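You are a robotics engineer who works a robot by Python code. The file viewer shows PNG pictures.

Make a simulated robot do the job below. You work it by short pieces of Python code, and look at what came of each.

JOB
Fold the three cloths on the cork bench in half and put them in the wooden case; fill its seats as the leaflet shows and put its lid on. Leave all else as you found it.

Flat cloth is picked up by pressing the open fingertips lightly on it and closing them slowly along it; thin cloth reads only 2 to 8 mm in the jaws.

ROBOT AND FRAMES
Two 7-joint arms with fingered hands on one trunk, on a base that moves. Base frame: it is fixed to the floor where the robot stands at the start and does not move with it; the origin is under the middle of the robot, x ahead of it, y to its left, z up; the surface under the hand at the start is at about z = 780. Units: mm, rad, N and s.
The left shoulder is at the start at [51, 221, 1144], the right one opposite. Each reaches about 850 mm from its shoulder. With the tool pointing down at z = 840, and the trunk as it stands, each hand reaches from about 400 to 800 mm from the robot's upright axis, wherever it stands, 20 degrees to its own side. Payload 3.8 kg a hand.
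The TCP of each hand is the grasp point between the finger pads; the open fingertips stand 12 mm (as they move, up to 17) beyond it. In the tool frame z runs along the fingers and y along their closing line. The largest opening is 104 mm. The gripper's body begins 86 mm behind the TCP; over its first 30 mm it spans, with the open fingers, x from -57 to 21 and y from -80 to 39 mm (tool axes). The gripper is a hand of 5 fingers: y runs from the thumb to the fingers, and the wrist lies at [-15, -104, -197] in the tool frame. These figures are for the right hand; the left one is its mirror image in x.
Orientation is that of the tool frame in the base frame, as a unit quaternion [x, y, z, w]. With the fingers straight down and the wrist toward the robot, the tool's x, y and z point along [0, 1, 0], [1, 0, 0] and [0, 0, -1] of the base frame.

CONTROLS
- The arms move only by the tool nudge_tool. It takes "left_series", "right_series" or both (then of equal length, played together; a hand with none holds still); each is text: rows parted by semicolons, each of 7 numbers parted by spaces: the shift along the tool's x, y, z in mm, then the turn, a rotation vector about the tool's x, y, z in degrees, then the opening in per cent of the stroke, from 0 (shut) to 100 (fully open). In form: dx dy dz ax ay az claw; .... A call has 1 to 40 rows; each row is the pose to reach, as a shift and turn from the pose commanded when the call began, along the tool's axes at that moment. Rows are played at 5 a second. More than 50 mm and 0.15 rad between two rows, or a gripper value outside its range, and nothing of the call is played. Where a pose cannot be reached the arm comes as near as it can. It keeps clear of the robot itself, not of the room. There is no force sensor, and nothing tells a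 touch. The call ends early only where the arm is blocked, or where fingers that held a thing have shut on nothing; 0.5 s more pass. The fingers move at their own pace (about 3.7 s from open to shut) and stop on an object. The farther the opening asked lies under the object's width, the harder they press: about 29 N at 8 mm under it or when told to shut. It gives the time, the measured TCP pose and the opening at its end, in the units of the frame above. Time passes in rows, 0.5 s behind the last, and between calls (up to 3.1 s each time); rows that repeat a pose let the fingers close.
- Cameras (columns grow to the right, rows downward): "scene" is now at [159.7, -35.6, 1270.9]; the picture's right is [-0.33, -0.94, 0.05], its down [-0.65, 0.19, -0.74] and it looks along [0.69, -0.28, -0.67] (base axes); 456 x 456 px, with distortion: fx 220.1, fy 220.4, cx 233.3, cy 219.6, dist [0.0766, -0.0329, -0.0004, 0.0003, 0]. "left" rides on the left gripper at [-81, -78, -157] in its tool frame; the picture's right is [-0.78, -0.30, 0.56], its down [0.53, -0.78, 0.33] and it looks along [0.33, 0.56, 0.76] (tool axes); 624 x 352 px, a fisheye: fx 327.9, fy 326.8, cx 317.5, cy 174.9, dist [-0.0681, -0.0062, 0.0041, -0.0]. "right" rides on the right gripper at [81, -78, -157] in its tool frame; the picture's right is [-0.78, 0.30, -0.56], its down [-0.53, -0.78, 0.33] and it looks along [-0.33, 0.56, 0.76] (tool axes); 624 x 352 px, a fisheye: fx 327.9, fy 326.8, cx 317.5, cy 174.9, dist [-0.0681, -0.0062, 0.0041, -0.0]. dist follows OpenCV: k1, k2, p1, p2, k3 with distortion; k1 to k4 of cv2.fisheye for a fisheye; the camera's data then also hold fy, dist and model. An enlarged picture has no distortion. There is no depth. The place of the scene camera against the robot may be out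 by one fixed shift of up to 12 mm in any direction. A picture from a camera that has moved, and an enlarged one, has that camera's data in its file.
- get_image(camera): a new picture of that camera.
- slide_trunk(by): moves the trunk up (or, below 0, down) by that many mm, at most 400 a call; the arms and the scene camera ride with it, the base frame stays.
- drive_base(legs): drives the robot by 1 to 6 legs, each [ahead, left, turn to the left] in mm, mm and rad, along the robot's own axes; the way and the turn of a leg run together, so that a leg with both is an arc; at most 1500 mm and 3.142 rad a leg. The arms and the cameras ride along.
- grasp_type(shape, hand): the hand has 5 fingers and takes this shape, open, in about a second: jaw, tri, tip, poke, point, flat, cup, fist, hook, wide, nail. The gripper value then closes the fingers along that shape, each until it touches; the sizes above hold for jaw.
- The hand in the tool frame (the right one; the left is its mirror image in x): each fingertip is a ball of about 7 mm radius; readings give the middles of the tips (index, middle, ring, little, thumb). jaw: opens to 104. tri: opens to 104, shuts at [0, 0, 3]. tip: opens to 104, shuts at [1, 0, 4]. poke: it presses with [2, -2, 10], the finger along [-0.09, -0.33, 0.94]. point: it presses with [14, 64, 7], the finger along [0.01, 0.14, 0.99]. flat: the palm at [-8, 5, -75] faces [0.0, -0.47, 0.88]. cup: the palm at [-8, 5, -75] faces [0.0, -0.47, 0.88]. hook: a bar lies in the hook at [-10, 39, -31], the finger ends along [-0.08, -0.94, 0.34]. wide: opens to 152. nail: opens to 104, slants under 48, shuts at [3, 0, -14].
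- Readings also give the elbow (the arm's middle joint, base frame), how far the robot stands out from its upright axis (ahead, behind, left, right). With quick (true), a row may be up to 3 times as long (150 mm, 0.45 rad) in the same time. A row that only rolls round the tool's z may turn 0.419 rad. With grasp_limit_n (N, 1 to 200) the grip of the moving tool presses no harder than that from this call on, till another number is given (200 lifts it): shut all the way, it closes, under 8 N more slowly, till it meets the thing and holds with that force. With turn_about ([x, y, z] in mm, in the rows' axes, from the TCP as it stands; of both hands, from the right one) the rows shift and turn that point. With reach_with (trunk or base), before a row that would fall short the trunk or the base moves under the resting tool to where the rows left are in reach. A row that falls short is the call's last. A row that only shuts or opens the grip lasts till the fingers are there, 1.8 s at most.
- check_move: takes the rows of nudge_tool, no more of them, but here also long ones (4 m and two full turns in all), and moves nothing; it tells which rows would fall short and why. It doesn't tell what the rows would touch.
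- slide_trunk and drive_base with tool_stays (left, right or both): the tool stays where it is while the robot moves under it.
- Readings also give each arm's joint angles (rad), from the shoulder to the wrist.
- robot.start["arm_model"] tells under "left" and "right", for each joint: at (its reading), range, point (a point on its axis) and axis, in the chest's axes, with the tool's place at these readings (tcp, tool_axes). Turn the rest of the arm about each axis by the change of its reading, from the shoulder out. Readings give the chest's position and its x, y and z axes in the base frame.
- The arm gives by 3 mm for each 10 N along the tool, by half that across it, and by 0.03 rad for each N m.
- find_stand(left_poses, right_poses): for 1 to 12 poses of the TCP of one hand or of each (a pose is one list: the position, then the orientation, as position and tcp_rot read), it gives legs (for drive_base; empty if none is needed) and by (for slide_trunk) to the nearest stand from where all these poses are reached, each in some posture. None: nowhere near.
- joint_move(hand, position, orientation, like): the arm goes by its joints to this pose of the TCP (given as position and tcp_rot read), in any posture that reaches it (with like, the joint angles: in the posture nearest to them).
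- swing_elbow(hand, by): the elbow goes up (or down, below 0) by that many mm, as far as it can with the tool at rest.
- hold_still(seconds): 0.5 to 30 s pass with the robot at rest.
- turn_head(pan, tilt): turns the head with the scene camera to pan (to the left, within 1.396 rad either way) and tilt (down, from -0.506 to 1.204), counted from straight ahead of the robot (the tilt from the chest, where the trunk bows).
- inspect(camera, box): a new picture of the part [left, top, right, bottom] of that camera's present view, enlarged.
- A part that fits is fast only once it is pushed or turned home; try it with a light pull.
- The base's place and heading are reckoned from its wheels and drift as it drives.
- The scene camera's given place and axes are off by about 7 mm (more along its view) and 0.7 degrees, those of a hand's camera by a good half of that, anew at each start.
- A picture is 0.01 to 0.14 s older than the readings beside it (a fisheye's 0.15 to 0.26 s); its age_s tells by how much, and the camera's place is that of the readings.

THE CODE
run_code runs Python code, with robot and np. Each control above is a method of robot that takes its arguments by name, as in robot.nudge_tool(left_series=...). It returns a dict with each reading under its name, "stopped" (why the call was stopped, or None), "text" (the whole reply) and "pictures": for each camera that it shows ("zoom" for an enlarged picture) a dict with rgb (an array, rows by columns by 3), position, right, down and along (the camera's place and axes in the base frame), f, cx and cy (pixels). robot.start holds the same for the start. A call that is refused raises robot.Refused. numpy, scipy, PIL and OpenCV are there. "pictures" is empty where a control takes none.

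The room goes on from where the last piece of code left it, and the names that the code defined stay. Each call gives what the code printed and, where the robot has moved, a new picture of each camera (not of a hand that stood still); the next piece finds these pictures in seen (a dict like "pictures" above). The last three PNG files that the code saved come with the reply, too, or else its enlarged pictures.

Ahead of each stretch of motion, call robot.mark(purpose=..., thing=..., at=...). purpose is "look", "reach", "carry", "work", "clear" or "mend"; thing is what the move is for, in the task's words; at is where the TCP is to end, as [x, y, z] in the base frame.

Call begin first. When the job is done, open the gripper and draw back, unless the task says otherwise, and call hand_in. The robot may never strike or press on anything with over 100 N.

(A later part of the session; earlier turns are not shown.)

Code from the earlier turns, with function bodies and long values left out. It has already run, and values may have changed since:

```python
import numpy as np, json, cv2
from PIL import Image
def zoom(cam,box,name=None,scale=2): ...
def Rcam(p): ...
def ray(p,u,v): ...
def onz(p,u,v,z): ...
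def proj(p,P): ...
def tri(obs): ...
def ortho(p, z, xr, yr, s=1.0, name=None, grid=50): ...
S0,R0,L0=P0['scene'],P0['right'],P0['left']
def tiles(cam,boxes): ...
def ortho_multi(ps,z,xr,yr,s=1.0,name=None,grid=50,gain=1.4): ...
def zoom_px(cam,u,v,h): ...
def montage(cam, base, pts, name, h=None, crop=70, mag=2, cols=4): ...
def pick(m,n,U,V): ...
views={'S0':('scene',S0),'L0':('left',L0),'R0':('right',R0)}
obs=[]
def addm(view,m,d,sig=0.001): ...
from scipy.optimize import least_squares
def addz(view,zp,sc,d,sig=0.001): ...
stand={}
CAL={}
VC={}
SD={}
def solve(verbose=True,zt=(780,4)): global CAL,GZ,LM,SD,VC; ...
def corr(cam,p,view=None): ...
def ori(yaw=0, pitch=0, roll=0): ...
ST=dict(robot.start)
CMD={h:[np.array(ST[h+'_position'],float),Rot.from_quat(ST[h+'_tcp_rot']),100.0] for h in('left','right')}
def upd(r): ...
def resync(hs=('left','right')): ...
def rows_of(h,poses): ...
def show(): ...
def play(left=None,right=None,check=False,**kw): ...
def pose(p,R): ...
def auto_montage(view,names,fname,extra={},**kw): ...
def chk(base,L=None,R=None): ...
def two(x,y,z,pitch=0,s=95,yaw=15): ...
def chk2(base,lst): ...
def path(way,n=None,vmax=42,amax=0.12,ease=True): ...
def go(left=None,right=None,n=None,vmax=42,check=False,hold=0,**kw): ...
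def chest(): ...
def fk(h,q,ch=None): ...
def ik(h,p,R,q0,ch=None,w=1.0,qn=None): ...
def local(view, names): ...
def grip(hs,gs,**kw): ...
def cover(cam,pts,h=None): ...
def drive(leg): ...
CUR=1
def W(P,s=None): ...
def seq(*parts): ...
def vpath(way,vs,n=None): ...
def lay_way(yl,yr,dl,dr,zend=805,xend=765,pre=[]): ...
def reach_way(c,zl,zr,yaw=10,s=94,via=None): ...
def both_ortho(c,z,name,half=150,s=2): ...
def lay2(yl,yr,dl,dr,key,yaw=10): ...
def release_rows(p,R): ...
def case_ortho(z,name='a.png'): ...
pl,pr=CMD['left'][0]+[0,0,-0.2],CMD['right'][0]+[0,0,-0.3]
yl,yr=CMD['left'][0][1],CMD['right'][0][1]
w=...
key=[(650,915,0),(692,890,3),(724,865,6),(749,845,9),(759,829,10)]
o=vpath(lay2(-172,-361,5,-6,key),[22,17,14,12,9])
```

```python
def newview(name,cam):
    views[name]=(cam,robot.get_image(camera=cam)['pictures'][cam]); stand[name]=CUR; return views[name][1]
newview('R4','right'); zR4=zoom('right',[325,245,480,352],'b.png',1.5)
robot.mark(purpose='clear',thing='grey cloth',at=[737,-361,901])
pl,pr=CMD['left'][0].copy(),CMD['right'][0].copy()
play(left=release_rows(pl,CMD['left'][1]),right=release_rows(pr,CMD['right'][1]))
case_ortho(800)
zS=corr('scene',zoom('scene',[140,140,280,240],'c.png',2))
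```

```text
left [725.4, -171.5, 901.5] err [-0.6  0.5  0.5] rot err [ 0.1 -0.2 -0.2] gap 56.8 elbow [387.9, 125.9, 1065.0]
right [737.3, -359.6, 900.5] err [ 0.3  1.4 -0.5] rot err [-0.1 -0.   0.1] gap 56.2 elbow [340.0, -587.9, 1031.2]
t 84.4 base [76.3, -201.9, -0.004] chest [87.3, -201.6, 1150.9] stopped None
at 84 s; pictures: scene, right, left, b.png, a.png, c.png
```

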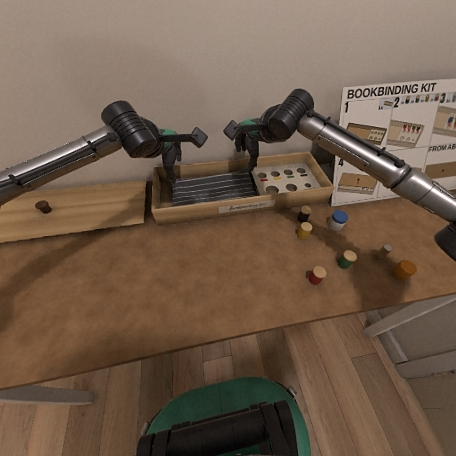

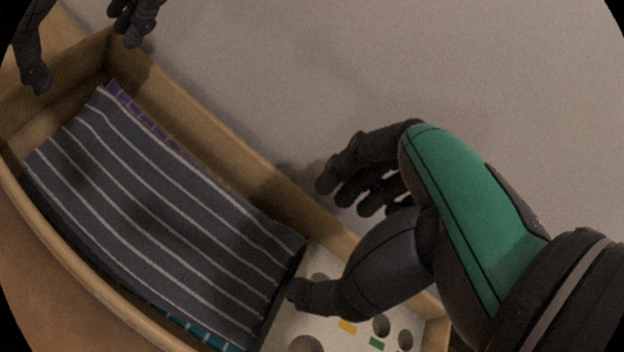

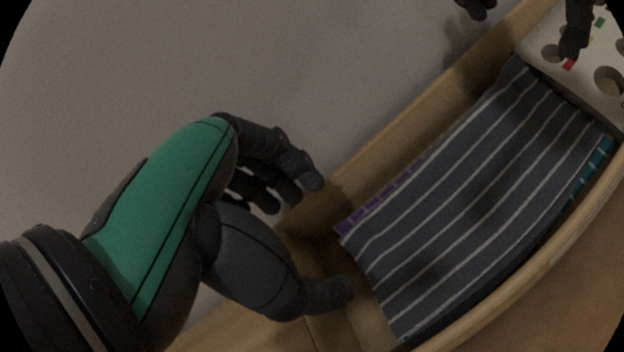

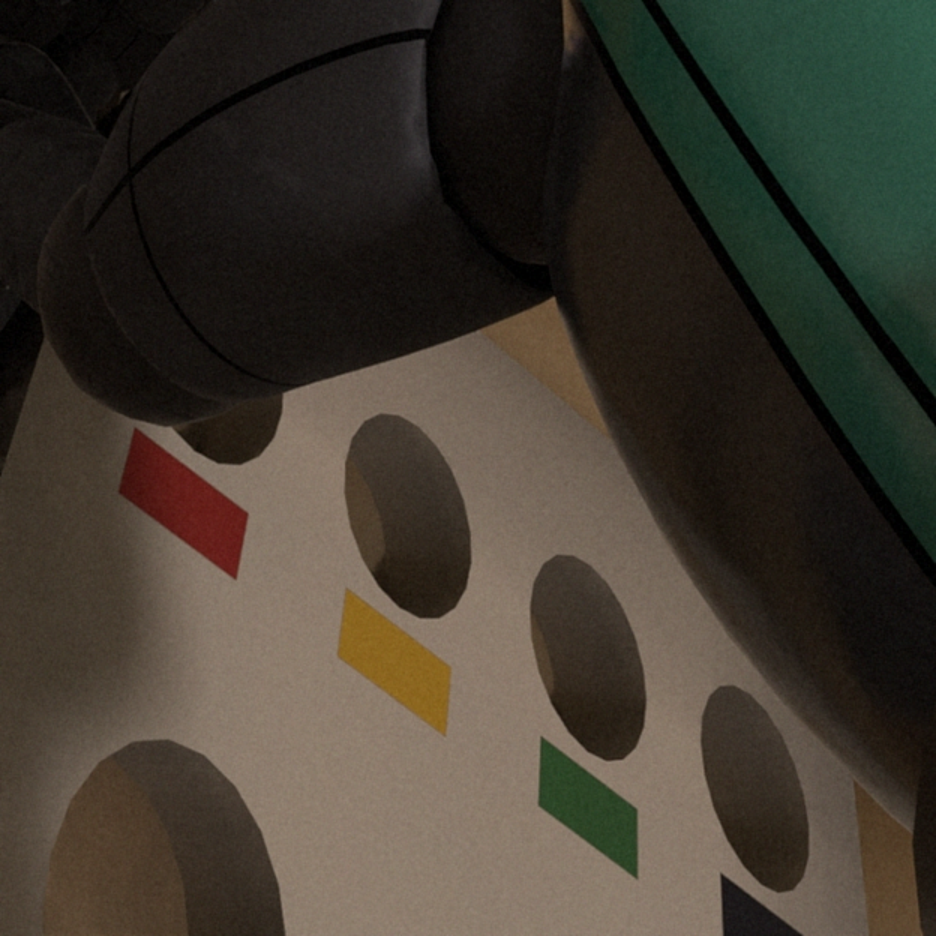

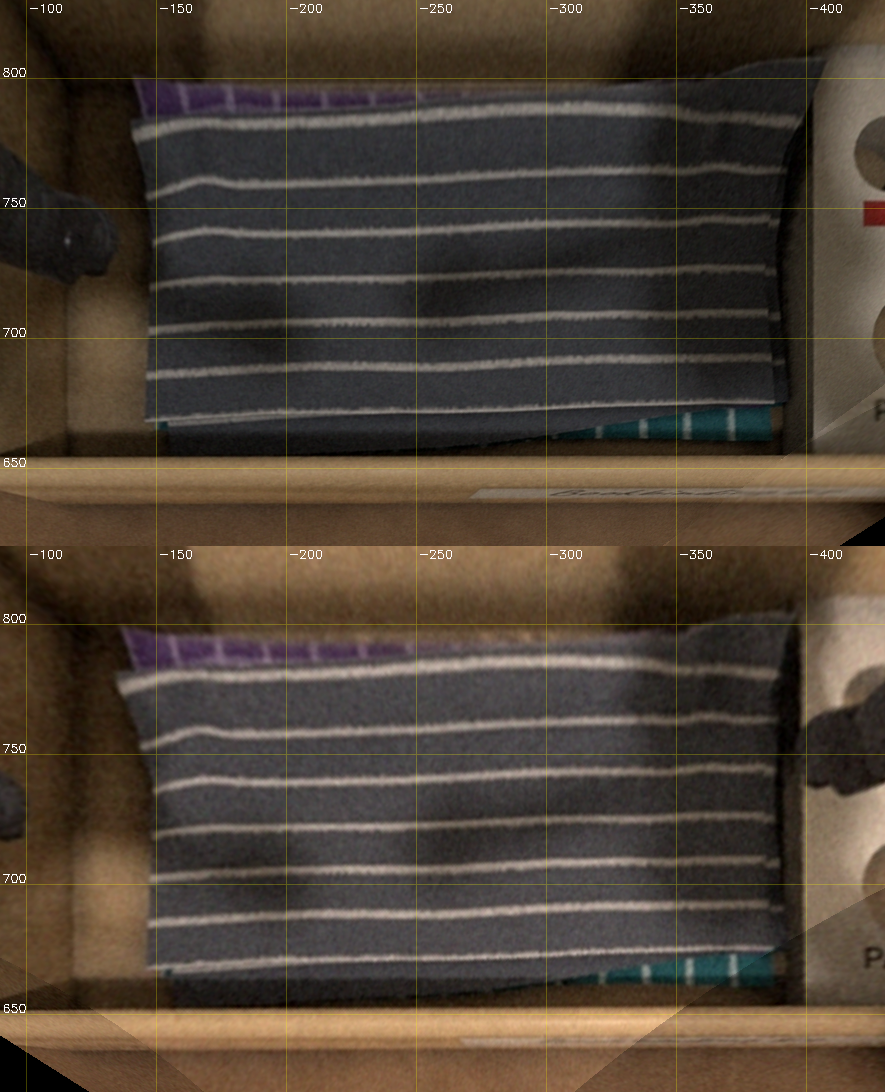

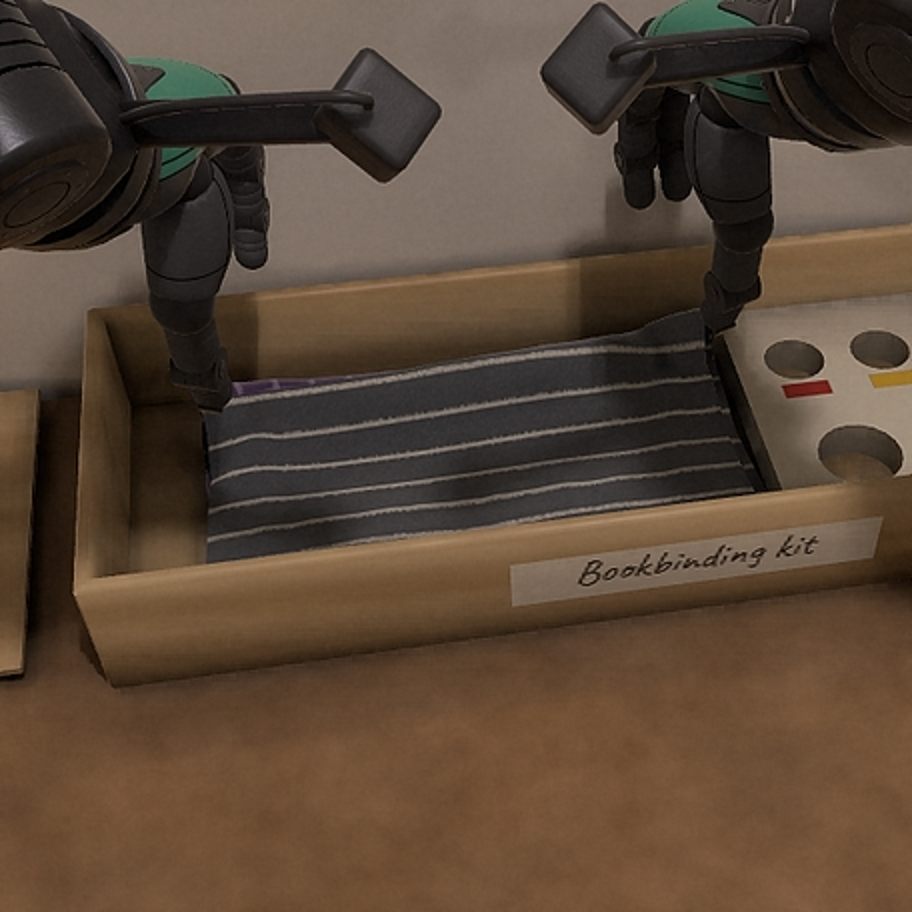

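```python
from scipy.ndimage import map_coordinates, gaussian_filter, gaussian_filter1d
def fit_circle(p,c,r0,dr=3.0,angs=None,sign=0,it=3,fixr=False,ax=None,tol=0.35):
    """circle on the plane through c (normal z, or axes ax) from edge points in picture p"""
    img=gaussian_filter(p['rgb'].astype(float),(1,1,0)); c=np.array(c,float); r=r0
    A=np.radians(np.arange(0,360,4.) if angs is None else np.array(angs,float))
    e1,e2=(np.array([1.,0,0]),np.array([0,1.,0])) if ax is None else ax
    H,Wd=img.shape[:2]
    for k in range(it):
        rs=np.arange(r-dr,r+dr,0.05); pts=[]
        for a in A:
            u=np.cos(a)*e1+np.sin(a)*e2; uv=proj(p,c+rs[:,None]*u)
            if uv.min()<1 or uv[:,0].max()>Wd-2 or uv[:,1].max()>H-2: continue
            v=np.stack([map_coordinates(img[...,ch],[uv[:,1],uv[:,0]],order=1) for ch in range(3)],1)
            g=gaussian_filter1d(v,3,axis=0,order=1); s=np.linalg.norm(g,axis=1) if not sign else sign*g.sum(1)
            j=np.argmax(s)
            if 3<j<len(rs)-4: pts.append([rs[j]*np.cos(a),rs[j]*np.sin(a)])
        pts=np.array(pts)
        if len(pts)<8: return c,r,0,None
        f=lambda x: np.linalg.norm(pts-x[:2],axis=1)-(r0 if fixr else x[2])
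        s=least_squares(f,[0,0,r],loss='cauchy',f_scale=0.2); P3=c+pts[:,:1]*e1+pts[:,1:]*e2
        c=c+s.x[0]*e1+s.x[1]*e2; r=r0 if fixr else s.x[2]; inl=(np.abs(f(s.x))<tol); dr=max(1.2,dr*0.6)
    return c,r,int(inl.sum()),P3[inl]
def draw(p,circles,sc=2,gain=1.5):
    im=np.ascontiguousarray(np.clip(cv2.resize(p['rgb'],None,fx=sc,fy=sc,interpolation=cv2.INTER_CUBIC)*gain,0,255).astype(np.uint8))
    for c,r in circles:
        a=np.radians(np.arange(0,360,12.)); uv=(proj(p,np.array(c)+r*np.stack([np.cos(a),np.sin(a),0*a],1))+.5)*sc-.5
        for u,v in uv: cv2.circle(im,(int(round(u)),int(round(v))),1,(0,255,255),-1)
    return im
newview('S4','scene')
zs=zoom('scene',[250,140,326,216]); zsc=corr('scene',zs)
HR=dict(hR=14.5,hY=14.5,hG=14.5,hK=14.5,hP=19.5,hW=17,hN=10)
def add_pt(view,zp_raw,zp_c,n,P,sig=0.001):
    u,v=proj(zp_c,P)[0]; o,d=ray(zp_raw,u,v); obs.append((view,n,Rcam(views[view][1]).T@d,sig))
cs=[]
for n,r in HR.items():
    c,r,k,_=fit_circle(zsc,W(n),r,sign=1); print(n,c-W(n),round(r,2),k); cs.append((c,r))
    if k>45: add_pt('S4',zs,zsc,n,c)
Image.fromarray(draw(zsc,cs)).save('a.png')
zrc=corr('right',zR4); cs=[]
for n in('hY','hG','hK','hP'):
    c,r,k,_=fit_circle(zrc,W(n),HR[n],sign=1,dr=4); print('R',n,c-W(n),round(r,2),k); cs.append((c,r))
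    if k>40: add_pt('R4',zR4,zrc,n,c)
Image.fromarray(draw(zrc,cs,1.5)).save('b.png')
zi1=zoom('scene',[288,198,364,274]); zi2=zoom('scene',[302,240,378,316]); zi3=zoom('scene',[360,225,436,301])
Image.fromarray(np.vstack([np.hstack([draw(zi1,[],1.5),draw(zi2,[],1.5)]),np.hstack([draw(zi3,[],1.5),draw(zi3,[],1.5)*0])])).save('c.png')
```

```text
hR [-0.2  0.2  0. ] 14.74 89
hY [-0.4  0.1  0. ] 14.72 90
hG [ 0.1 -0.   0. ] 14.73 90
hK [-0.   0.1  0. ] 14.72 87
hP [0.3 0.2 0. ] 19.69 78
hW [0.1 0.3 0. ] 17.19 90
hN [-0.2  0.1  0. ] 9.76 90
R hY [-1.3  4.   0. ] 14.58 90
R hG [-0.6  4.4  0. ] 14.57 90
R hK [-0.7  5.1  0. ] 14.57 90
R hP [-0.   3.7  0. ] 19.52 43
at 84 s; pictures: a.png, b.png, c.png
```

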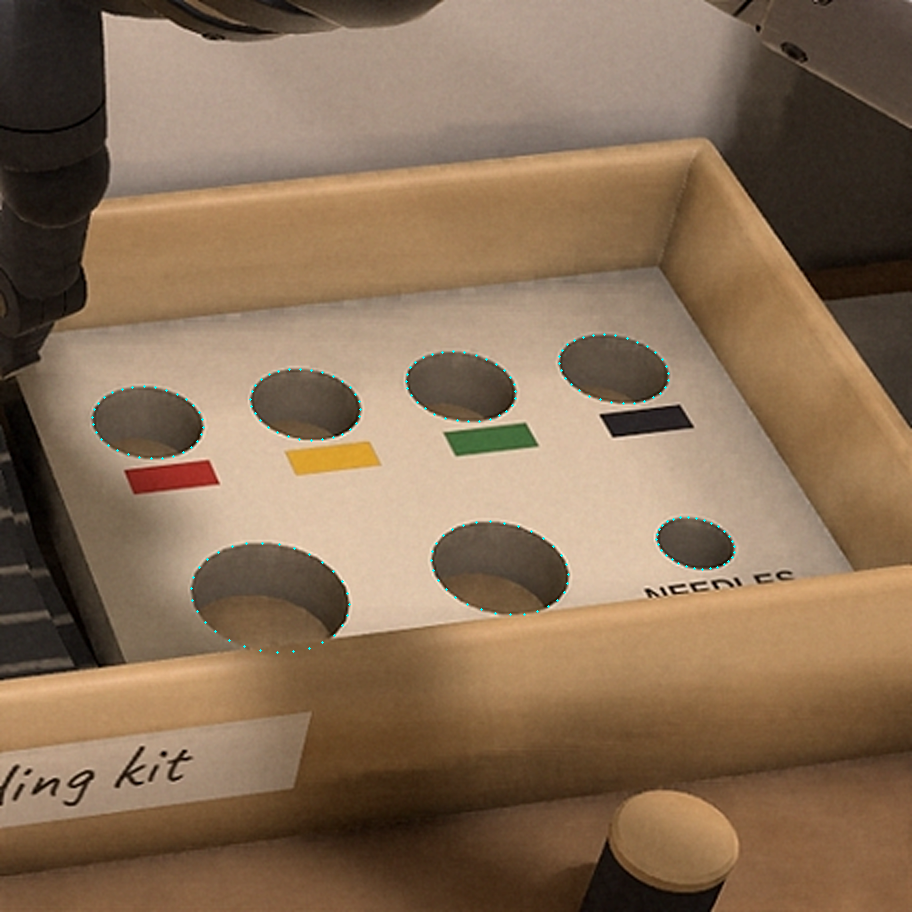

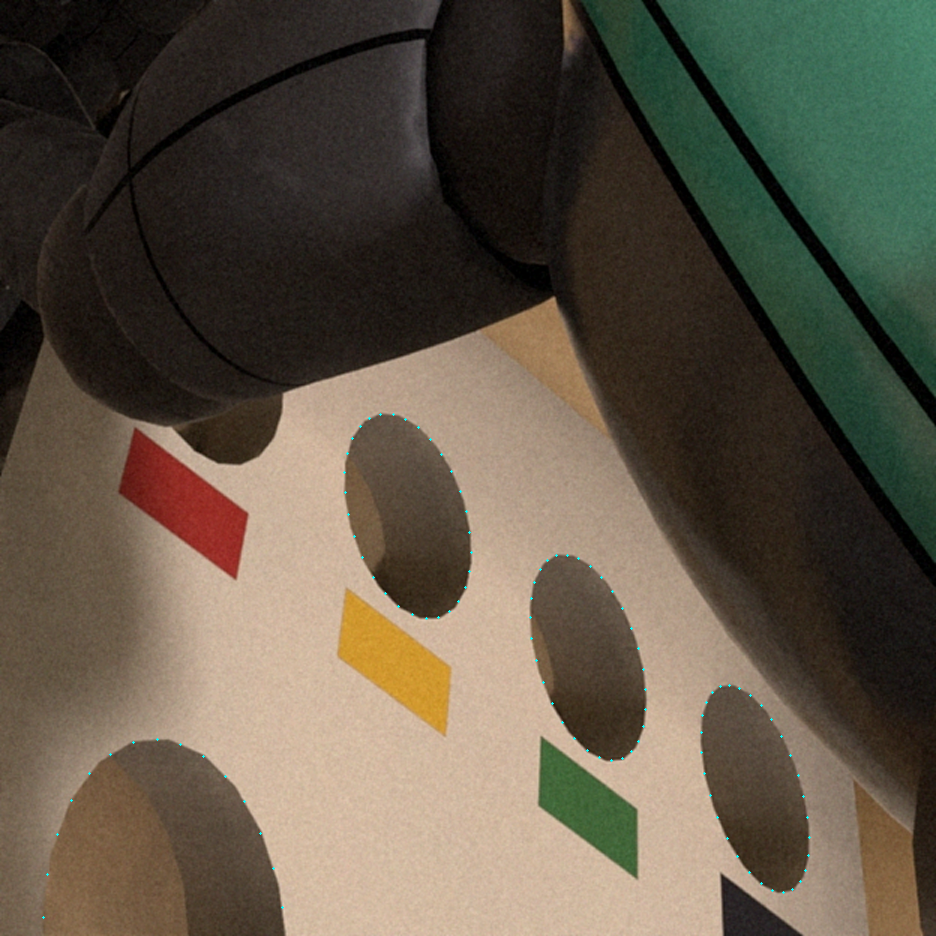

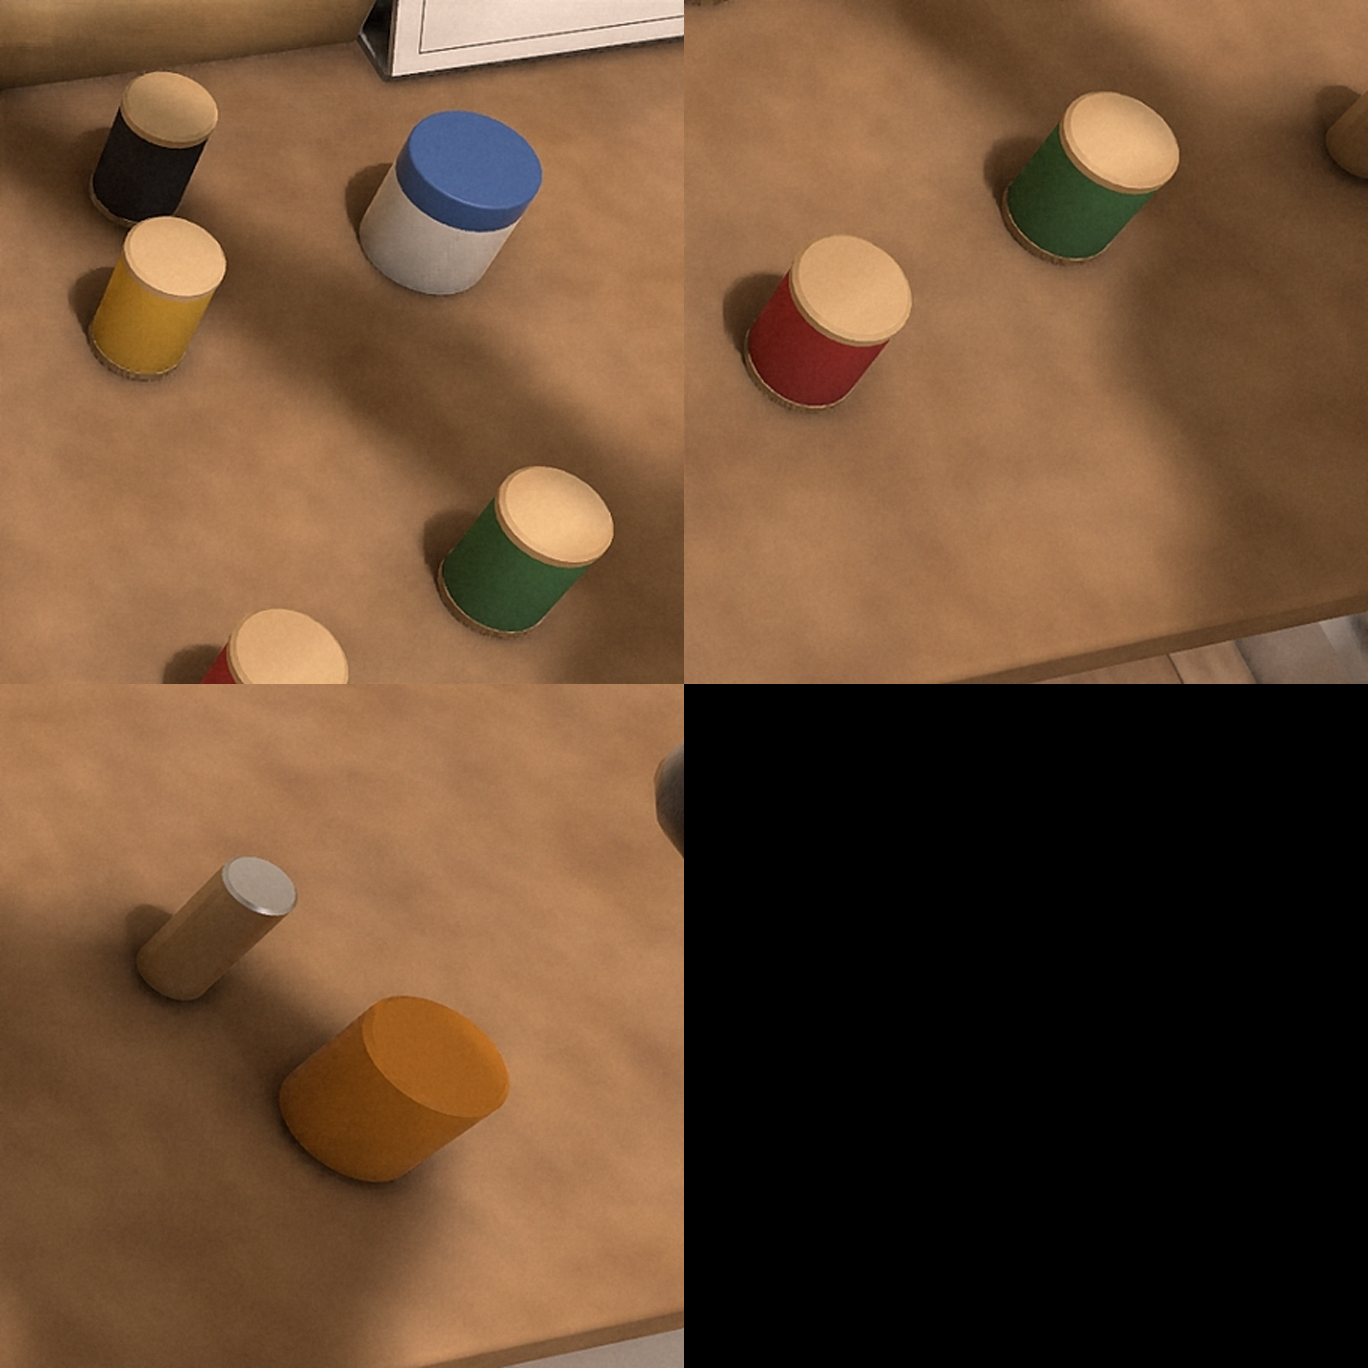

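```python
solve(verbose=False); print(CAL,{k:VC[k] for k in('R4','R2','R0')},GZ,SD)
def cyl_outline(p,b,ax,r,h,n=90,ch=0.6):
    ax=np.array(ax,float); ax/=np.linalg.norm(ax); e1=np.cross(ax,[0,1,0.]); e1/=np.linalg.norm(e1); e2=np.cross(ax,e1)
    a=np.linspace(0,2*np.pi,n,endpoint=False); ring=np.cos(a)[:,None]*e1+np.sin(a)[:,None]*e2
    P=np.vstack([b+ax*ch+r*ring,b+(r-ch)*ring,b+ax*(h-ch)+r*ring,b+ax*h+(r-ch)*ring])
    uv=proj(p,P); from scipy.spatial import ConvexHull
    return uv[ConvexHull(uv).vertices]
def poly_dist(poly,pts):
    A=poly; B=np.roll(poly,-1,0); d=B-A; nrm=np.stack([d[:,1],-d[:,0]],1); nrm/=np.linalg.norm(nrm,axis=1)[:,None]+1e-12
    return ((pts[:,None,:]-A[None])*nrm[None]).sum(2).max(1)
def edge_pts(p,poly,w,step=4,thr=2.0,mask=None):
    img=gaussian_filter(p['rgb'].astype(float),(0.8,0.8,0)); H,Wd=img.shape[:2]
    Q=np.vstack([poly,poly[:1]]); s=np.concatenate([[0],np.cumsum(np.linalg.norm(np.diff(Q,axis=0),axis=1))])
    t=np.arange(0,s[-1],step); X=np.stack([np.interp(t,s,Q[:,i]) for i in(0,1)],1)
    T=np.roll(X,-1,0)-np.roll(X,1,0); T/=np.linalg.norm(T,axis=1)[:,None]; N=np.stack([T[:,1],-T[:,0]],1)
    ds=np.arange(-w,w+.01,0.25); out=[]
    for x,nn,tt in zip(X,N,T):
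        if mask is not None and not mask(x): continue
        uv=x+ds[:,None]*nn
        if uv.min()<2 or uv[:,0].max()>Wd-3 or uv[:,1].max()>H-3: continue
        v=np.mean([np.stack([map_coordinates(img[...,c],[uv[:,1]+k*tt[1],uv[:,0]+k*tt[0]],order=1) for c in range(3)],1) for k in(-1.5,0,1.5)],0)
        g=np.linalg.norm(gaussian_filter1d(v,2,axis=0,order=1),axis=1)*4; j=np.argmax(g)
        if 1<j<len(ds)-2 and g[j]>thr: out.append(uv[j])
    return np.array(out)
def fit_cyl(p,b,r,h,free='xyrh',ax=(0,0,1),ws=(7,4,2.5),mask=None):
    x=dict(x=b[0],y=b[1],z=b[2],r=r,h=h,a=ax[0],b=ax[1])
    mk=lambda x: cyl_outline(p,np.array([x['x'],x['y'],x['z']]),(x['a'],x['b'],1),x['r'],x['h'])
    for w in ws:
        pts=edge_pts(p,mk(x),w,mask=mask)
        def f(v): return poly_dist(mk({**x,**dict(zip(free,v))}),pts)
        s=least_squares(f,[x[k] for k in free],loss='cauchy',f_scale=0.7,x_scale=[0.03 if k in'ab' else 1 for k in free]); x.update(zip(free,s.x))
    return x,mk(x),pts,(np.abs(f(s.x))<1).sum()
def draw_poly(p,items,sc=1.5,gain=1.5):
    im=draw(p,[],sc,gain)
    for poly,pts in items:
        cv2.polylines(im,[np.round(((poly+.5)*sc-.5)*16).astype(np.int32)],True,(0,255,255),1,cv2.LINE_AA,4)
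        for u,v in (pts+.5)*sc-.5: cv2.circle(im,(int(round(u)),int(round(v))),1,(255,0,255),-1)
    return im
Z=[corr('scene',z) for z in(zi1,zi2,zi3)]
ini=dict(K=(0,(169,108),13,44),Y=(0,(176,256),13,44),P=(0,(476,160),18,42),G=(1,(1125-684,141),13,44),R=(1,(852-684,286),13,44),N=(2,(261,884-684),8,47),Wx=(2,(436,1055-684),15.5,42))
IT={};ov=[[],[],[]]
for n,(i,(U,V),r,h) in ini.items():
    t=onz(Z[i],U/1.5,V/1.5,780+h); x,poly,pts,k=fit_cyl(Z[i],[t[0],t[1],780],r,h); IT[n]=x; ov[i].append((poly,pts))
    print(n,{a:round(float(x[a]),2) for a in'xyrh'},k,len(pts))
ims=[draw_poly(Z[i],ov[i]) for i in range(3)]
Image.fromarray(np.vstack([np.hstack(ims[:2]),np.hstack([ims[2],ims[2]*0])])).save('c.png')
```

```text
{'scene': array([  1.3, -12.2,   1.6,   2.4, -12.5,  -1.7]), 'left': array([ 2.6,  3.2,  1.1, -7.7, -0.3,  5.2]), 'right': array([-1.9,  0.3, -3.9,  0.2,  0.3, 14.1])} {'R4': array([-0.1, -0.8,  0.8, -0.8, -0.1, -0.5]), 'R2': array([ 0.1,  1.3, -0.6,  2.8,  1.3, -1.2]), 'R0': array([-0.9,  0.1,  0.1, -0.2, -1.8, -1.1])} {'cloth': np.float64(781.7509286260362), 'rim': np.float64(838.9131146915989), 'ins': np.float64(803.3768135067705), 'lid': np.float64(788.5123908817955), 'tab': np.float64(779.5738037448872), 'sp': np.float64(823.3495886115918)} {1: array([-1.7, -0.5, -0.8])}
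K {'x': 591.64, 'y': -501.34, 'r': 13.64, 'h': 40.54} 63 72
Y {'x': 535.37, 'y': -477.91, 'r': 13.58, 'h': 44.91} 73 78
P {'x': 554.76, 'y': -580.49, 'r': 18.96, 'h': 42.25} 88 94
G {'x': 442.41, 'y': -544.85, 'r': 13.7, 'h': 40.37} 80 85
R {'x': 416.79, 'y': -459.25, 'r': 13.7, 'h': 40.11} 75 85
N {'x': 444.96, 'y': -636.61, 'r': 8.95, 'h': 45.0} 67 75
Wx {'x': 396.15, 'y': -656.06, 'r': 16.46, 'h': 38.15} 105 105
at 84 s; pictures: c.png
```

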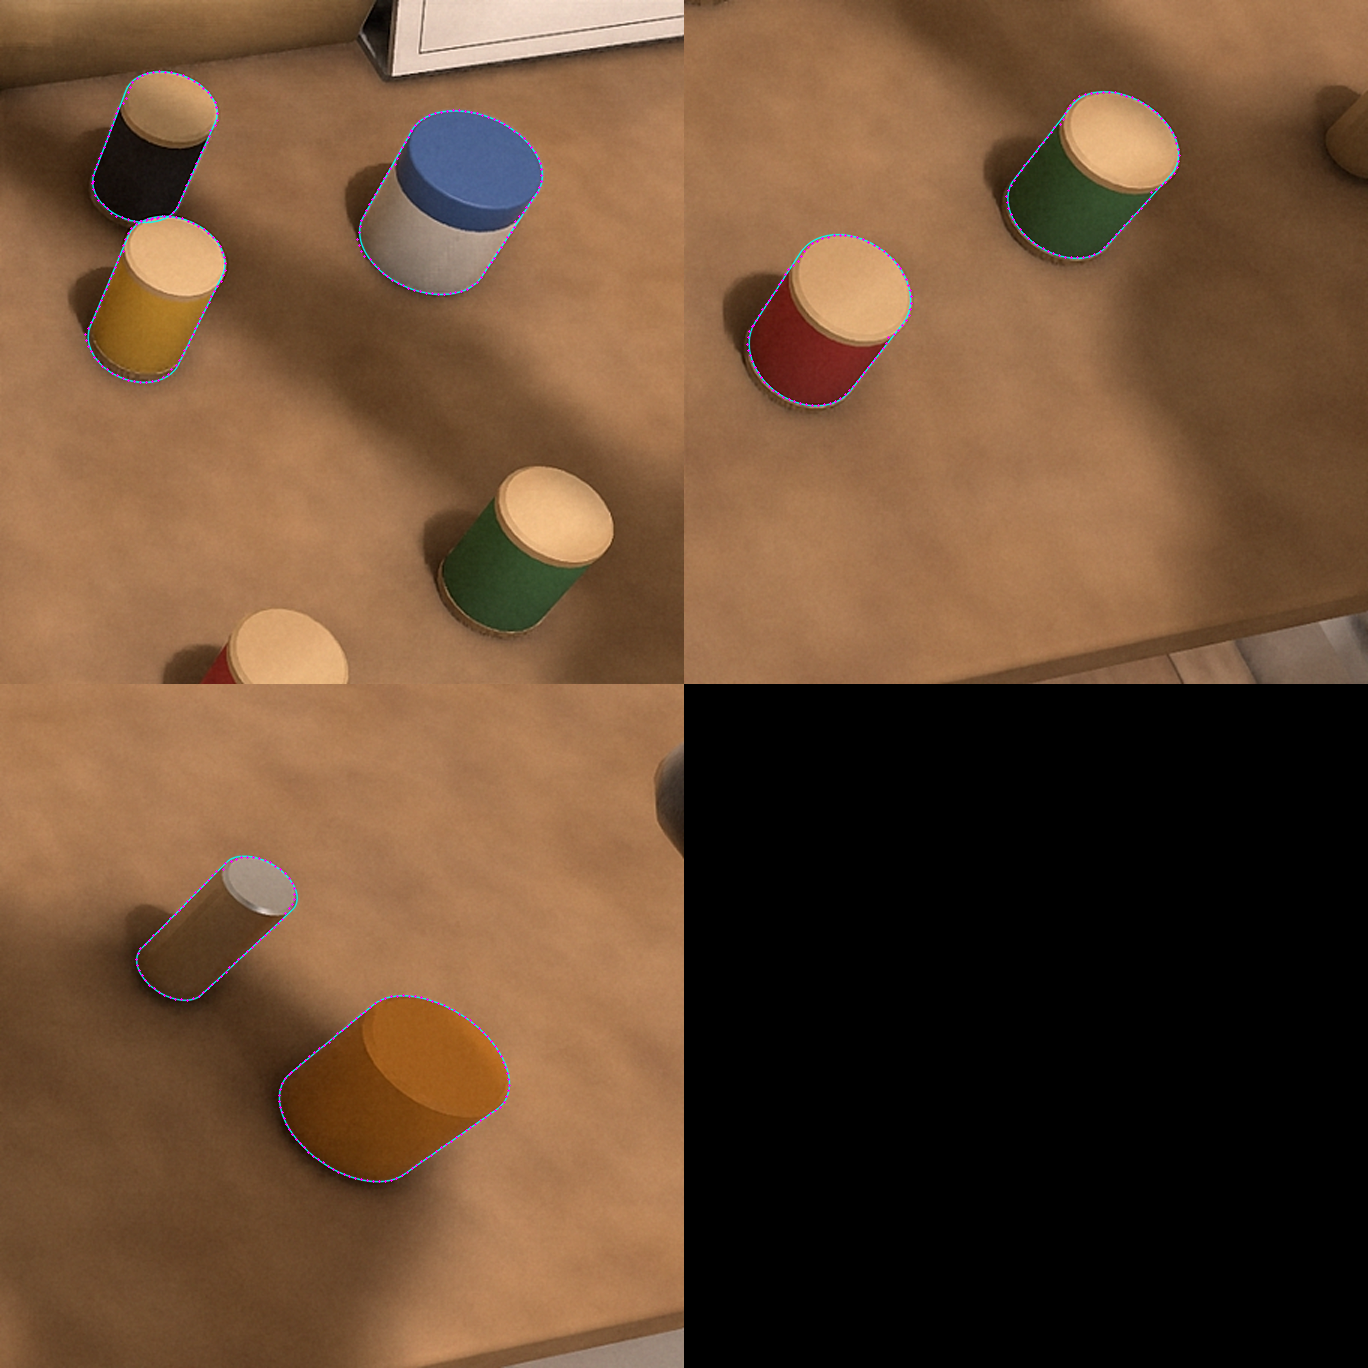

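```python
zl=zoom('scene',[305,70,395,215],'a.png',2); zlc=corr('scene',zl)
for n in 'KGR':
    x=IT[n]; t=np.array([x['x'],x['y'],780+x['h']]); o_=Z[0]['position']; t=o_+(t-o_)*(824-o_[2])/(t[2]-o_[2]); IT[n].update(x=t[0],y=t[1],h=44,r=13.9)
IT['Y'].update(h=44,r=13.9,x=535.6,y=-478.2)
print({n:(round(float(x['x']),1),round(float(x['y']),1)) for n,x in IT.items()})
print({n:W(n).round(1) for n in HR})
qn=np.array([1.1,0.9,-1.3,1.8,0.8,-1.0,0.8])
def rep(p,yaw,pitch,roll):
    q,e=ik('right',np.array(p,float),ori(yaw,pitch,roll),qn,w=0.5); return 'y%d e%.0f q4 %.2f'%(yaw,e,q[3])
print('wrist offset roll -20',ori(0,0,-20).apply([-15,-104,-197]))
for n in('R','G','N','Wx'):
    for roll in(0,-20):
        for z in(818,865):
            print(n,roll,z,[rep([IT[n]['x'],IT[n]['y'],z],y,0,roll) for y in(0,30,50,70,90)])
```

```text
{'K': (588.9, -499.2), 'Y': (535.6, -478.2), 'P': (554.8, -580.5), 'G': (440.8, -542.2), 'R': (415.2, -457.2), 'N': (445.0, -636.6), 'Wx': (396.2, -656.1)}
{'hR': array([ 768.5, -429.9,  803.4]), 'hY': array([ 768.5, -473.8,  803.4]), 'hG': array([ 768.6, -517.9,  803.4]), 'hK': array([ 768.9, -562. ,  803.4]), 'hP': array([ 698. , -442.1,  803.4]), 'hW': array([ 698.4, -503.2,  803.4]), 'hN': array([ 698.8, -556.1,  803.4])}
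wrist offset roll -20 [-104.    53.3  190.2]
R 0 818 ['y0 e25 q4 2.48', 'y30 e0 q4 2.47', 'y50 e0 q4 2.35', 'y70 e0 q4 2.23', 'y90 e0 q4 2.11']
R 0 865 ['y0 e44 q4 2.48', 'y30 e13 q4 2.48', 'y50 e0 q4 2.42', 'y70 e0 q4 2.29', 'y90 e0 q4 2.17']
R -20 818 ['y0 e26 q4 2.48', 'y30 e34 q4 2.48', 'y50 e16 q4 2.48', 'y70 e0 q4 2.44', 'y90 e0 q4 2.31']
R -20 865 ['y0 e47 q4 2.48', 'y30 e55 q4 2.48', 'y50 e36 q4 2.48', 'y70 e7 q4 2.48', 'y90 e0 q4 2.38']
G 0 818 ['y0 e0 q4 2.40', 'y30 e0 q4 2.25', 'y50 e0 q4 2.11', 'y70 e0 q4 1.98', 'y90 e0 q4 1.86']
G 0 865 ['y0 e0 q4 2.47', 'y30 e0 q4 2.30', 'y50 e0 q4 2.17', 'y70 e0 q4 2.04', 'y90 e0 q4 1.91']
G -20 818 ['y0 e0 q4 2.48', 'y30 e0 q4 2.44', 'y50 e0 q4 2.34', 'y70 e0 q4 2.21', 'y90 e0 q4 2.06']
G -20 865 ['y0 e19 q4 2.48', 'y30 e7 q4 2.48', 'y50 e0 q4 2.41', 'y70 e0 q4 2.27', 'y90 e0 q4 2.12']
N 0 818 ['y0 e0 q4 2.18', 'y30 e0 q4 1.99', 'y50 e0 q4 1.85', 'y70 e0 q4 1.70', 'y90 e0 q4 1.58']
N 0 865 ['y0 e0 q4 2.24', 'y30 e0 q4 2.05', 'y50 e0 q4 1.90', 'y70 e0 q4 1.76', 'y90 e0 q4 1.63']
N -20 818 ['y0 e0 q4 2.33', 'y30 e0 q4 2.23', 'y50 e0 q4 2.10', 'y70 e0 q4 1.94', 'y90 e0 q4 1.78']
N -20 865 ['y0 e0 q4 2.40', 'y30 e0 q4 2.29', 'y50 e0 q4 2.16', 'y70 e0 q4 2.00', 'y90 e0 q4 1.84']
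Wx 0 818 ['y0 e0 q4 2.24', 'y30 e0 q4 2.04', 'y50 e0 q4 1.90', 'y70 e0 q4 1.77', 'y90 e0 q4 1.67']
Wx 0 865 ['y0 e0 q4 2.30', 'y30 e0 q4 2.10', 'y50 e0 q4 1.96', 'y70 e0 q4 1.83', 'y90 e0 q4 1.72']
Wx -20 818 ['y0 e0 q4 2.41', 'y30 e0 q4 2.28', 'y50 e0 q4 2.14', 'y70 e0 q4 1.99', 'y90 e0 q4 1.84']
Wx -20 865 ['y0 e0 q4 2.48', 'y30 e0 q4 2.34', 'y50 e0 q4 2.20', 'y70 e0 q4 2.05', 'y90 e0 q4 1.89']
at 84 s; pictures: a.png
```

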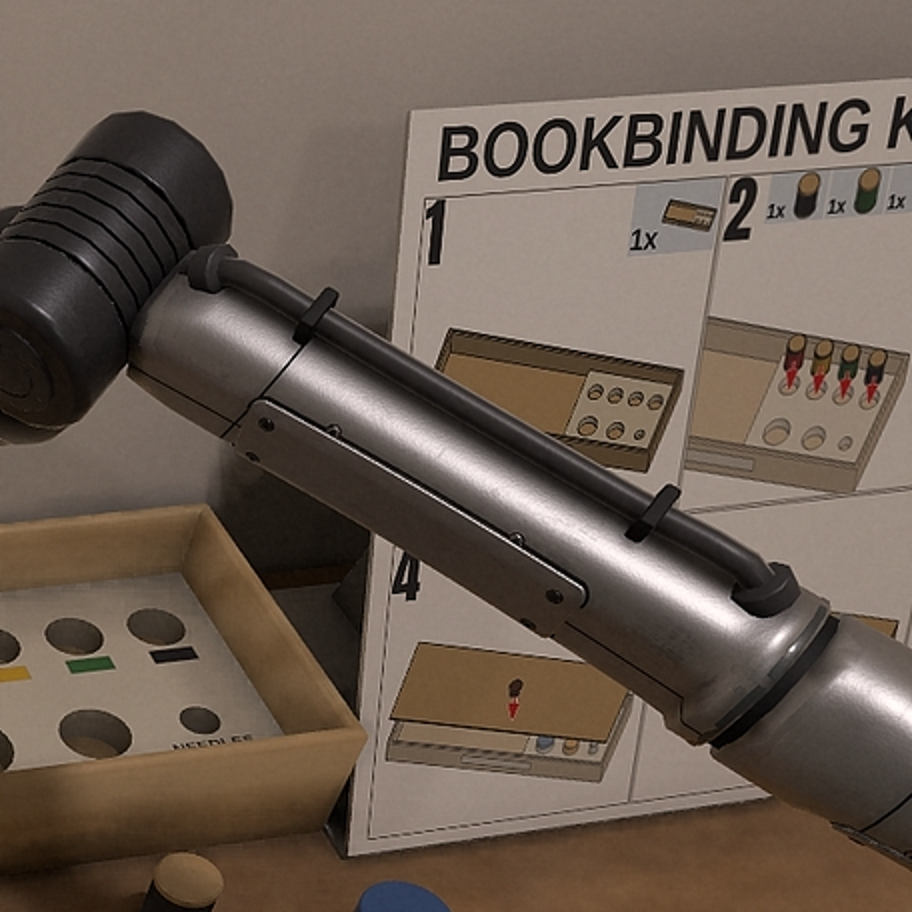

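```python
print(tri([(zlc,411/2,110/2),(corr('scene',S0,'S0'),336.3,119.5),(corr('right',R0,'R0'),528,30)]))
print(W('leafBL'))
print('bottom right',onz(corr('scene',S0,'S0'),426,192,782))
for n,yaw,roll in(('hR',10,0),('hY',10,0),('hG',10,0),('hG',10,-15),('hK',10,-20),('hK',0,-20),('hK',20,-25),('hP',30,0),('hW',30,0),('hN',20,-20)):
    for z in(825,870):
        p=W(n); p[2]=z; q,e=ik('right',p,ori(yaw,0,roll),qn,w=0.5); P=fk('right',q)[2]
        print(n,yaw,roll,z,'e%.0f'%e,q,'elbow',P[3].round(),'wrist',P[6].round())
```

```text
(array([ 764.7, -599.9, 1046.5]), [2.2, 0.8, 1.4])
[ 621.2 -603.7  782.2]
bottom right [  620.5 -1027.5   782. ]
hR 10 0 825 e0 [ 1.3  0.6 -1.2  1.1  1.  -0.9  0.3] elbow [ 360. -574. 1052.] wrist [ 701. -457.  978.]
hR 10 0 870 e0 [ 1.3  0.7 -1.2  1.2  1.  -1.   0.3] elbow [ 361. -581. 1067.] wrist [ 701. -457. 1023.]
hY 10 0 825 e0 [ 1.3  0.7 -1.2  1.1  1.1 -0.9  0.2] elbow [ 351. -588. 1053.] wrist [ 701. -501.  978.]
hY 10 0 870 e0 [ 1.3  0.7 -1.1  1.1  1.1 -1.   0.2] elbow [ 351. -595. 1068.] wrist [ 701. -501. 1023.]
hG 10 0 825 e0 [ 1.3  0.7 -1.1  1.   1.2 -0.9  0.1] elbow [ 344. -597. 1053.] wrist [ 701. -545.  978.]
hG 10 0 870 e0 [ 1.3  0.8 -1.1  1.1  1.2 -1.   0.1] elbow [ 344. -604. 1069.] wrist [ 701. -545. 1023.]
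hG 10 -15 825 e0 [ 1.3  0.7 -1.3  1.1  0.9 -0.9  0.3] elbow [ 348. -597. 1063.] wrist [ 694. -505.  977.]
hG 10 -15 870 e0 [ 1.4  0.8 -1.3  1.2  0.9 -1.   0.3] elbow [ 347. -604. 1078.] wrist [ 694. -505. 1022.]
hK 10 -20 825 e0 [ 1.3  0.8 -1.3  1.1  0.8 -0.9  0.3] elbow [ 341. -606. 1066.] wrist [ 692. -537.  974.]
hK 10 -20 870 e0 [ 1.4  0.8 -1.3  1.2  0.9 -1.   0.2] elbow [ 340. -613. 1081.] wrist [ 692. -537. 1019.]
hK 0 -20 825 e0 [ 1.3  0.7 -1.3  1.1  0.7 -1.   0.5] elbow [ 351. -594. 1066.] wrist [ 698. -524.  974.]
hK 0 -20 870 e0 [ 1.4  0.8 -1.3  1.2  0.8 -1.1  0.4] elbow [ 349. -602. 1081.] wrist [ 698. -524. 1019.]
hK 20 -25 825 e0 [ 1.3  0.8 -1.3  1.2  0.9 -0.8  0.1] elbow [ 334. -615. 1068.] wrist [ 684. -538.  970.]
hK 20 -25 870 e0 [ 1.4  0.8 -1.3  1.2  0.9 -0.9  0.1] elbow [ 331. -622. 1081.] wrist [ 684. -538. 1015.]
hP 30 0 825 e0 [ 1.2  0.9 -1.1  1.4  1.3 -0.9 -0.1] elbow [ 310. -629. 1049.] wrist [ 644. -491.  978.]
hP 30 0 870 e0 [ 1.2  0.9 -1.1  1.5  1.3 -1.  -0. ] elbow [ 311. -635. 1062.] wrist [ 644. -491. 1023.]
hW 30 0 825 e0 [ 1.1  0.9 -1.   1.3  1.4 -0.9 -0.3] elbow [ 296. -642. 1049.] wrist [ 644. -552.  978.]
hW 30 0 870 e0 [ 1.2  1.  -1.   1.4  1.4 -1.  -0.2] elbow [ 296. -648. 1064.] wrist [ 644. -552. 1023.]
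hN 20 -20 825 e0 [ 1.2  1.  -1.3  1.5  0.9 -0.8  0.2] elbow [ 281. -661. 1074.] wrist [ 619. -544.  974.]
hN 20 -20 870 e0 [ 1.3  1.1 -1.3  1.6  0.9 -0.9  0.2] elbow [ 279. -666. 1086.] wrist [ 619. -544. 1019.]
at 84 s; pictures: none, as the robot has not moved
```

```python
o=vpath(dict(left=[([660,-70,915],ori(-18,4),56),([610,90,915],ori(-25,0),56)],right=[([600,-405,900],ori(30,4),70),([425,-457,868],ori(52,0),85)]),[40,40])
r=robot.check_move(left_series=rows_of('left',o['left']),right_series=rows_of('right',o['right'])); print(r['text'])
if 'every row is in reach' in r['text']:
    robot.mark(purpose='reach',thing='red spool',at=[425,-457,868])
    play(**o)
    r=robot.grasp_type(shape='tri',hand='right'); upd(r); CMD['right'][2]=100; show(); print(ST['right_fingertips'],ST['right_joint angles'])
```

```text
every row is in reach
left fingertips at the last pose, as now bent (base frame): [[639.0, 70.0, 912.0], [647.0, 86.0, 912.0], [655.0, 101.0, 916.0], [663.0, 113.0, 928.0], [576.0, 107.0, 913.0]]
right fingertips at the last pose, as now bent (base frame): [[443.0, -424.0, 864.0], [456.0, -434.0, 864.0], [469.0, -445.0, 867.0], [482.0, -452.0, 880.0], [403.0, -486.0, 865.0]]
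left [609.2, 90.9, 915.7] err [-0.8  0.9  0.7] rot err [-0.2 -0.1 -0.1] gap 58.0 elbow [225.0, 294.2, 1112.9]
right [424.6, -456.5, 868.7] err [-0.4  0.5  0.7] rot err [-0.1 -0.1 -0.2] gap 87.9 elbow [113.1, -713.0, 1186.0]
t 87.0 base [76.3, -201.9, -0.004] chest [87.3, -201.5, 1150.6] stopped None
left [609.3, 90.6, 915.6] err [-0.7  0.6  0.6] rot err [-0.1 -0.1 -0.1] gap 58.0 elbow [225.0, 294.2, 1112.9]
right [425.0, -456.5, 868.7] err [-0.   0.5  0.7] rot err [-0.2  0.1 -0.2] gap 101.4 elbow [113.9, -712.8, 1184.9]
t 87.9 base [76.3, -201.9, -0.004] chest [87.2, -201.5, 1150.7] stopped None
[[9.1, 58.1, 3.4], [-8.8, 59.2, 3.7], [-25.4, -6.5, -52.4], [-36.6, -9.4, -57.5], [0.5, -58.8, 1.9]] [0.813, 1.789, -1.026, 2.381, 1.693, -0.597, -0.401]
at 88 s; pictures: scene, right, left
```

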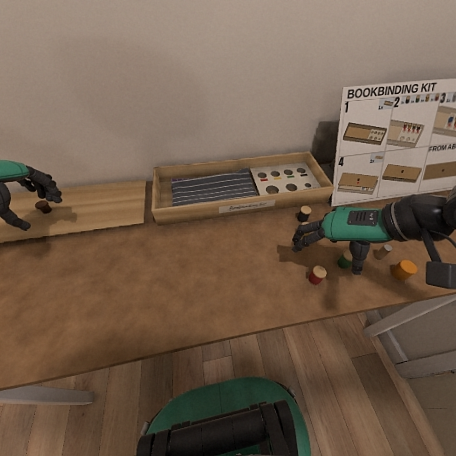

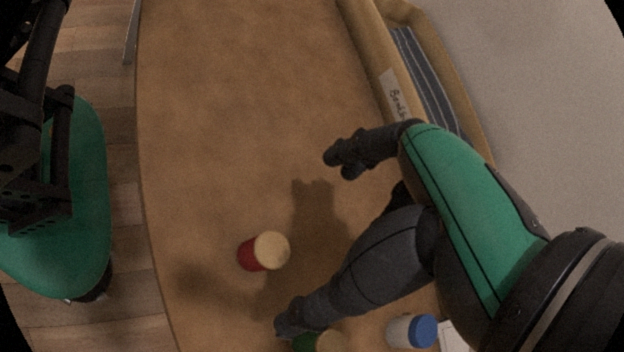

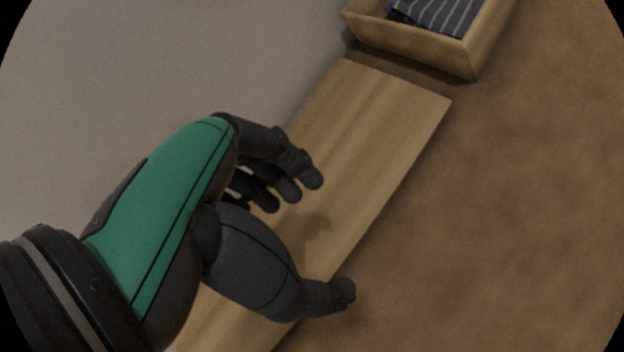

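```python
def zoom3(cam,P,h=None):
    base=corr(cam,robot.get_image(camera=cam)['pictures'][cam]); u,v=proj(base,P)[0]
    return corr(cam,zoom_px(cam,u,v,h or (38 if cam=='scene' else 52)))
def locate(n,name='a.png'):
    x=IT[n]; b=np.array([x['x'],x['y'],780.]); zp=zoom3('right',b+[0,0,x['h']/2])
    if n in 'RYGK':
        y,poly,pts,k=fit_cyl(zp,b+[0,0,3],13.7,41,free='xy',ws=(30,14,6,3))
    else: y,poly,pts,k=fit_cyl(zp,b,x['r'],x['h'],free='xy',ws=(30,14,6,3))
    Image.fromarray(draw_poly(zp,[(poly,pts)],1.2)).save(name)
    print(n,'hand',round(y['x'],1),round(y['y'],1),'diff',round(y['x']-x['x'],1),round(y['y']-x['y'],1),k,len(pts))
    return np.array([y['x'],y['y']])
c=locate('R')
```

```text
R hand 415.6 -457.3 diff 0.4 -0.1 112 212
at 88 s; pictures: a.png
```

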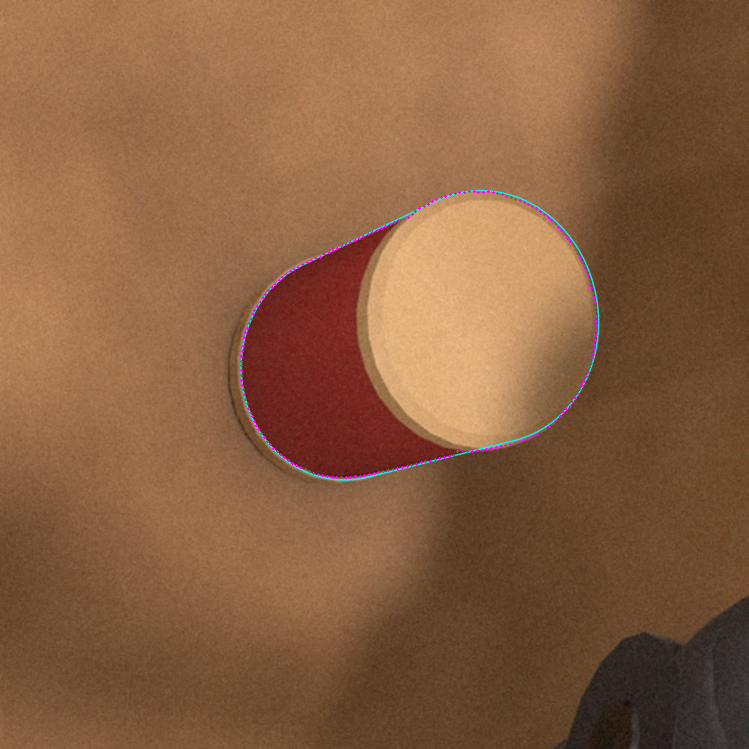

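```python
def hold(h,g,n=2,**kw): return play(**{h:[(CMD[h][0],CMD[h][1],g)]*n},**kw)
robot.mark(purpose='reach',thing='red spool',at=[415.5,-457.5,816.5])
R_=ori(52)
o=vpath(dict(right=[([416,-457.6,842],R_,42),([415.6,-457.7,816.2],R_,42)]),[9,7])
o['right']=[(p,R,42) for p,R,g in o['right']]
o['right']+=[(o['right'][-1][0],R_,0)]*2
play(**o,grasp_limit_n=10); print(ST['right_fingertips'])
zp=zoom3('right',[415.5,-457.3,805],60); Image.fromarray(draw(zp,[],1.3)).save('a.png')
zq=zoom3('scene',[425,-457.3,840],50); Image.fromarray(draw(zq,[],2)).save('b.png')
```

```text
left [609.3, 90.6, 915.6] err [-0.7  0.6  0.6] rot err [-0.1 -0.1 -0.1] gap 58.0 elbow [225.0, 294.2, 1112.9]
right [415.8, -456.6, 816.2] err [0.2 1.1 0. ] rot err [-0.2  0.2  0.3] gap 21.7 elbow [126.0, -714.9, 1169.0]
t 91.9 base [76.3, -201.9, -0.004] chest [87.3, -201.5, 1150.7] stopped None
[[9.3, 17.1, 4.7], [-8.0, 18.7, 3.5], [-25.0, -6.9, -60.8], [-34.9, -7.8, -66.1], [0.4, -17.3, 3.4]]
at 92 s; pictures: scene, right, a.png, b.png
```

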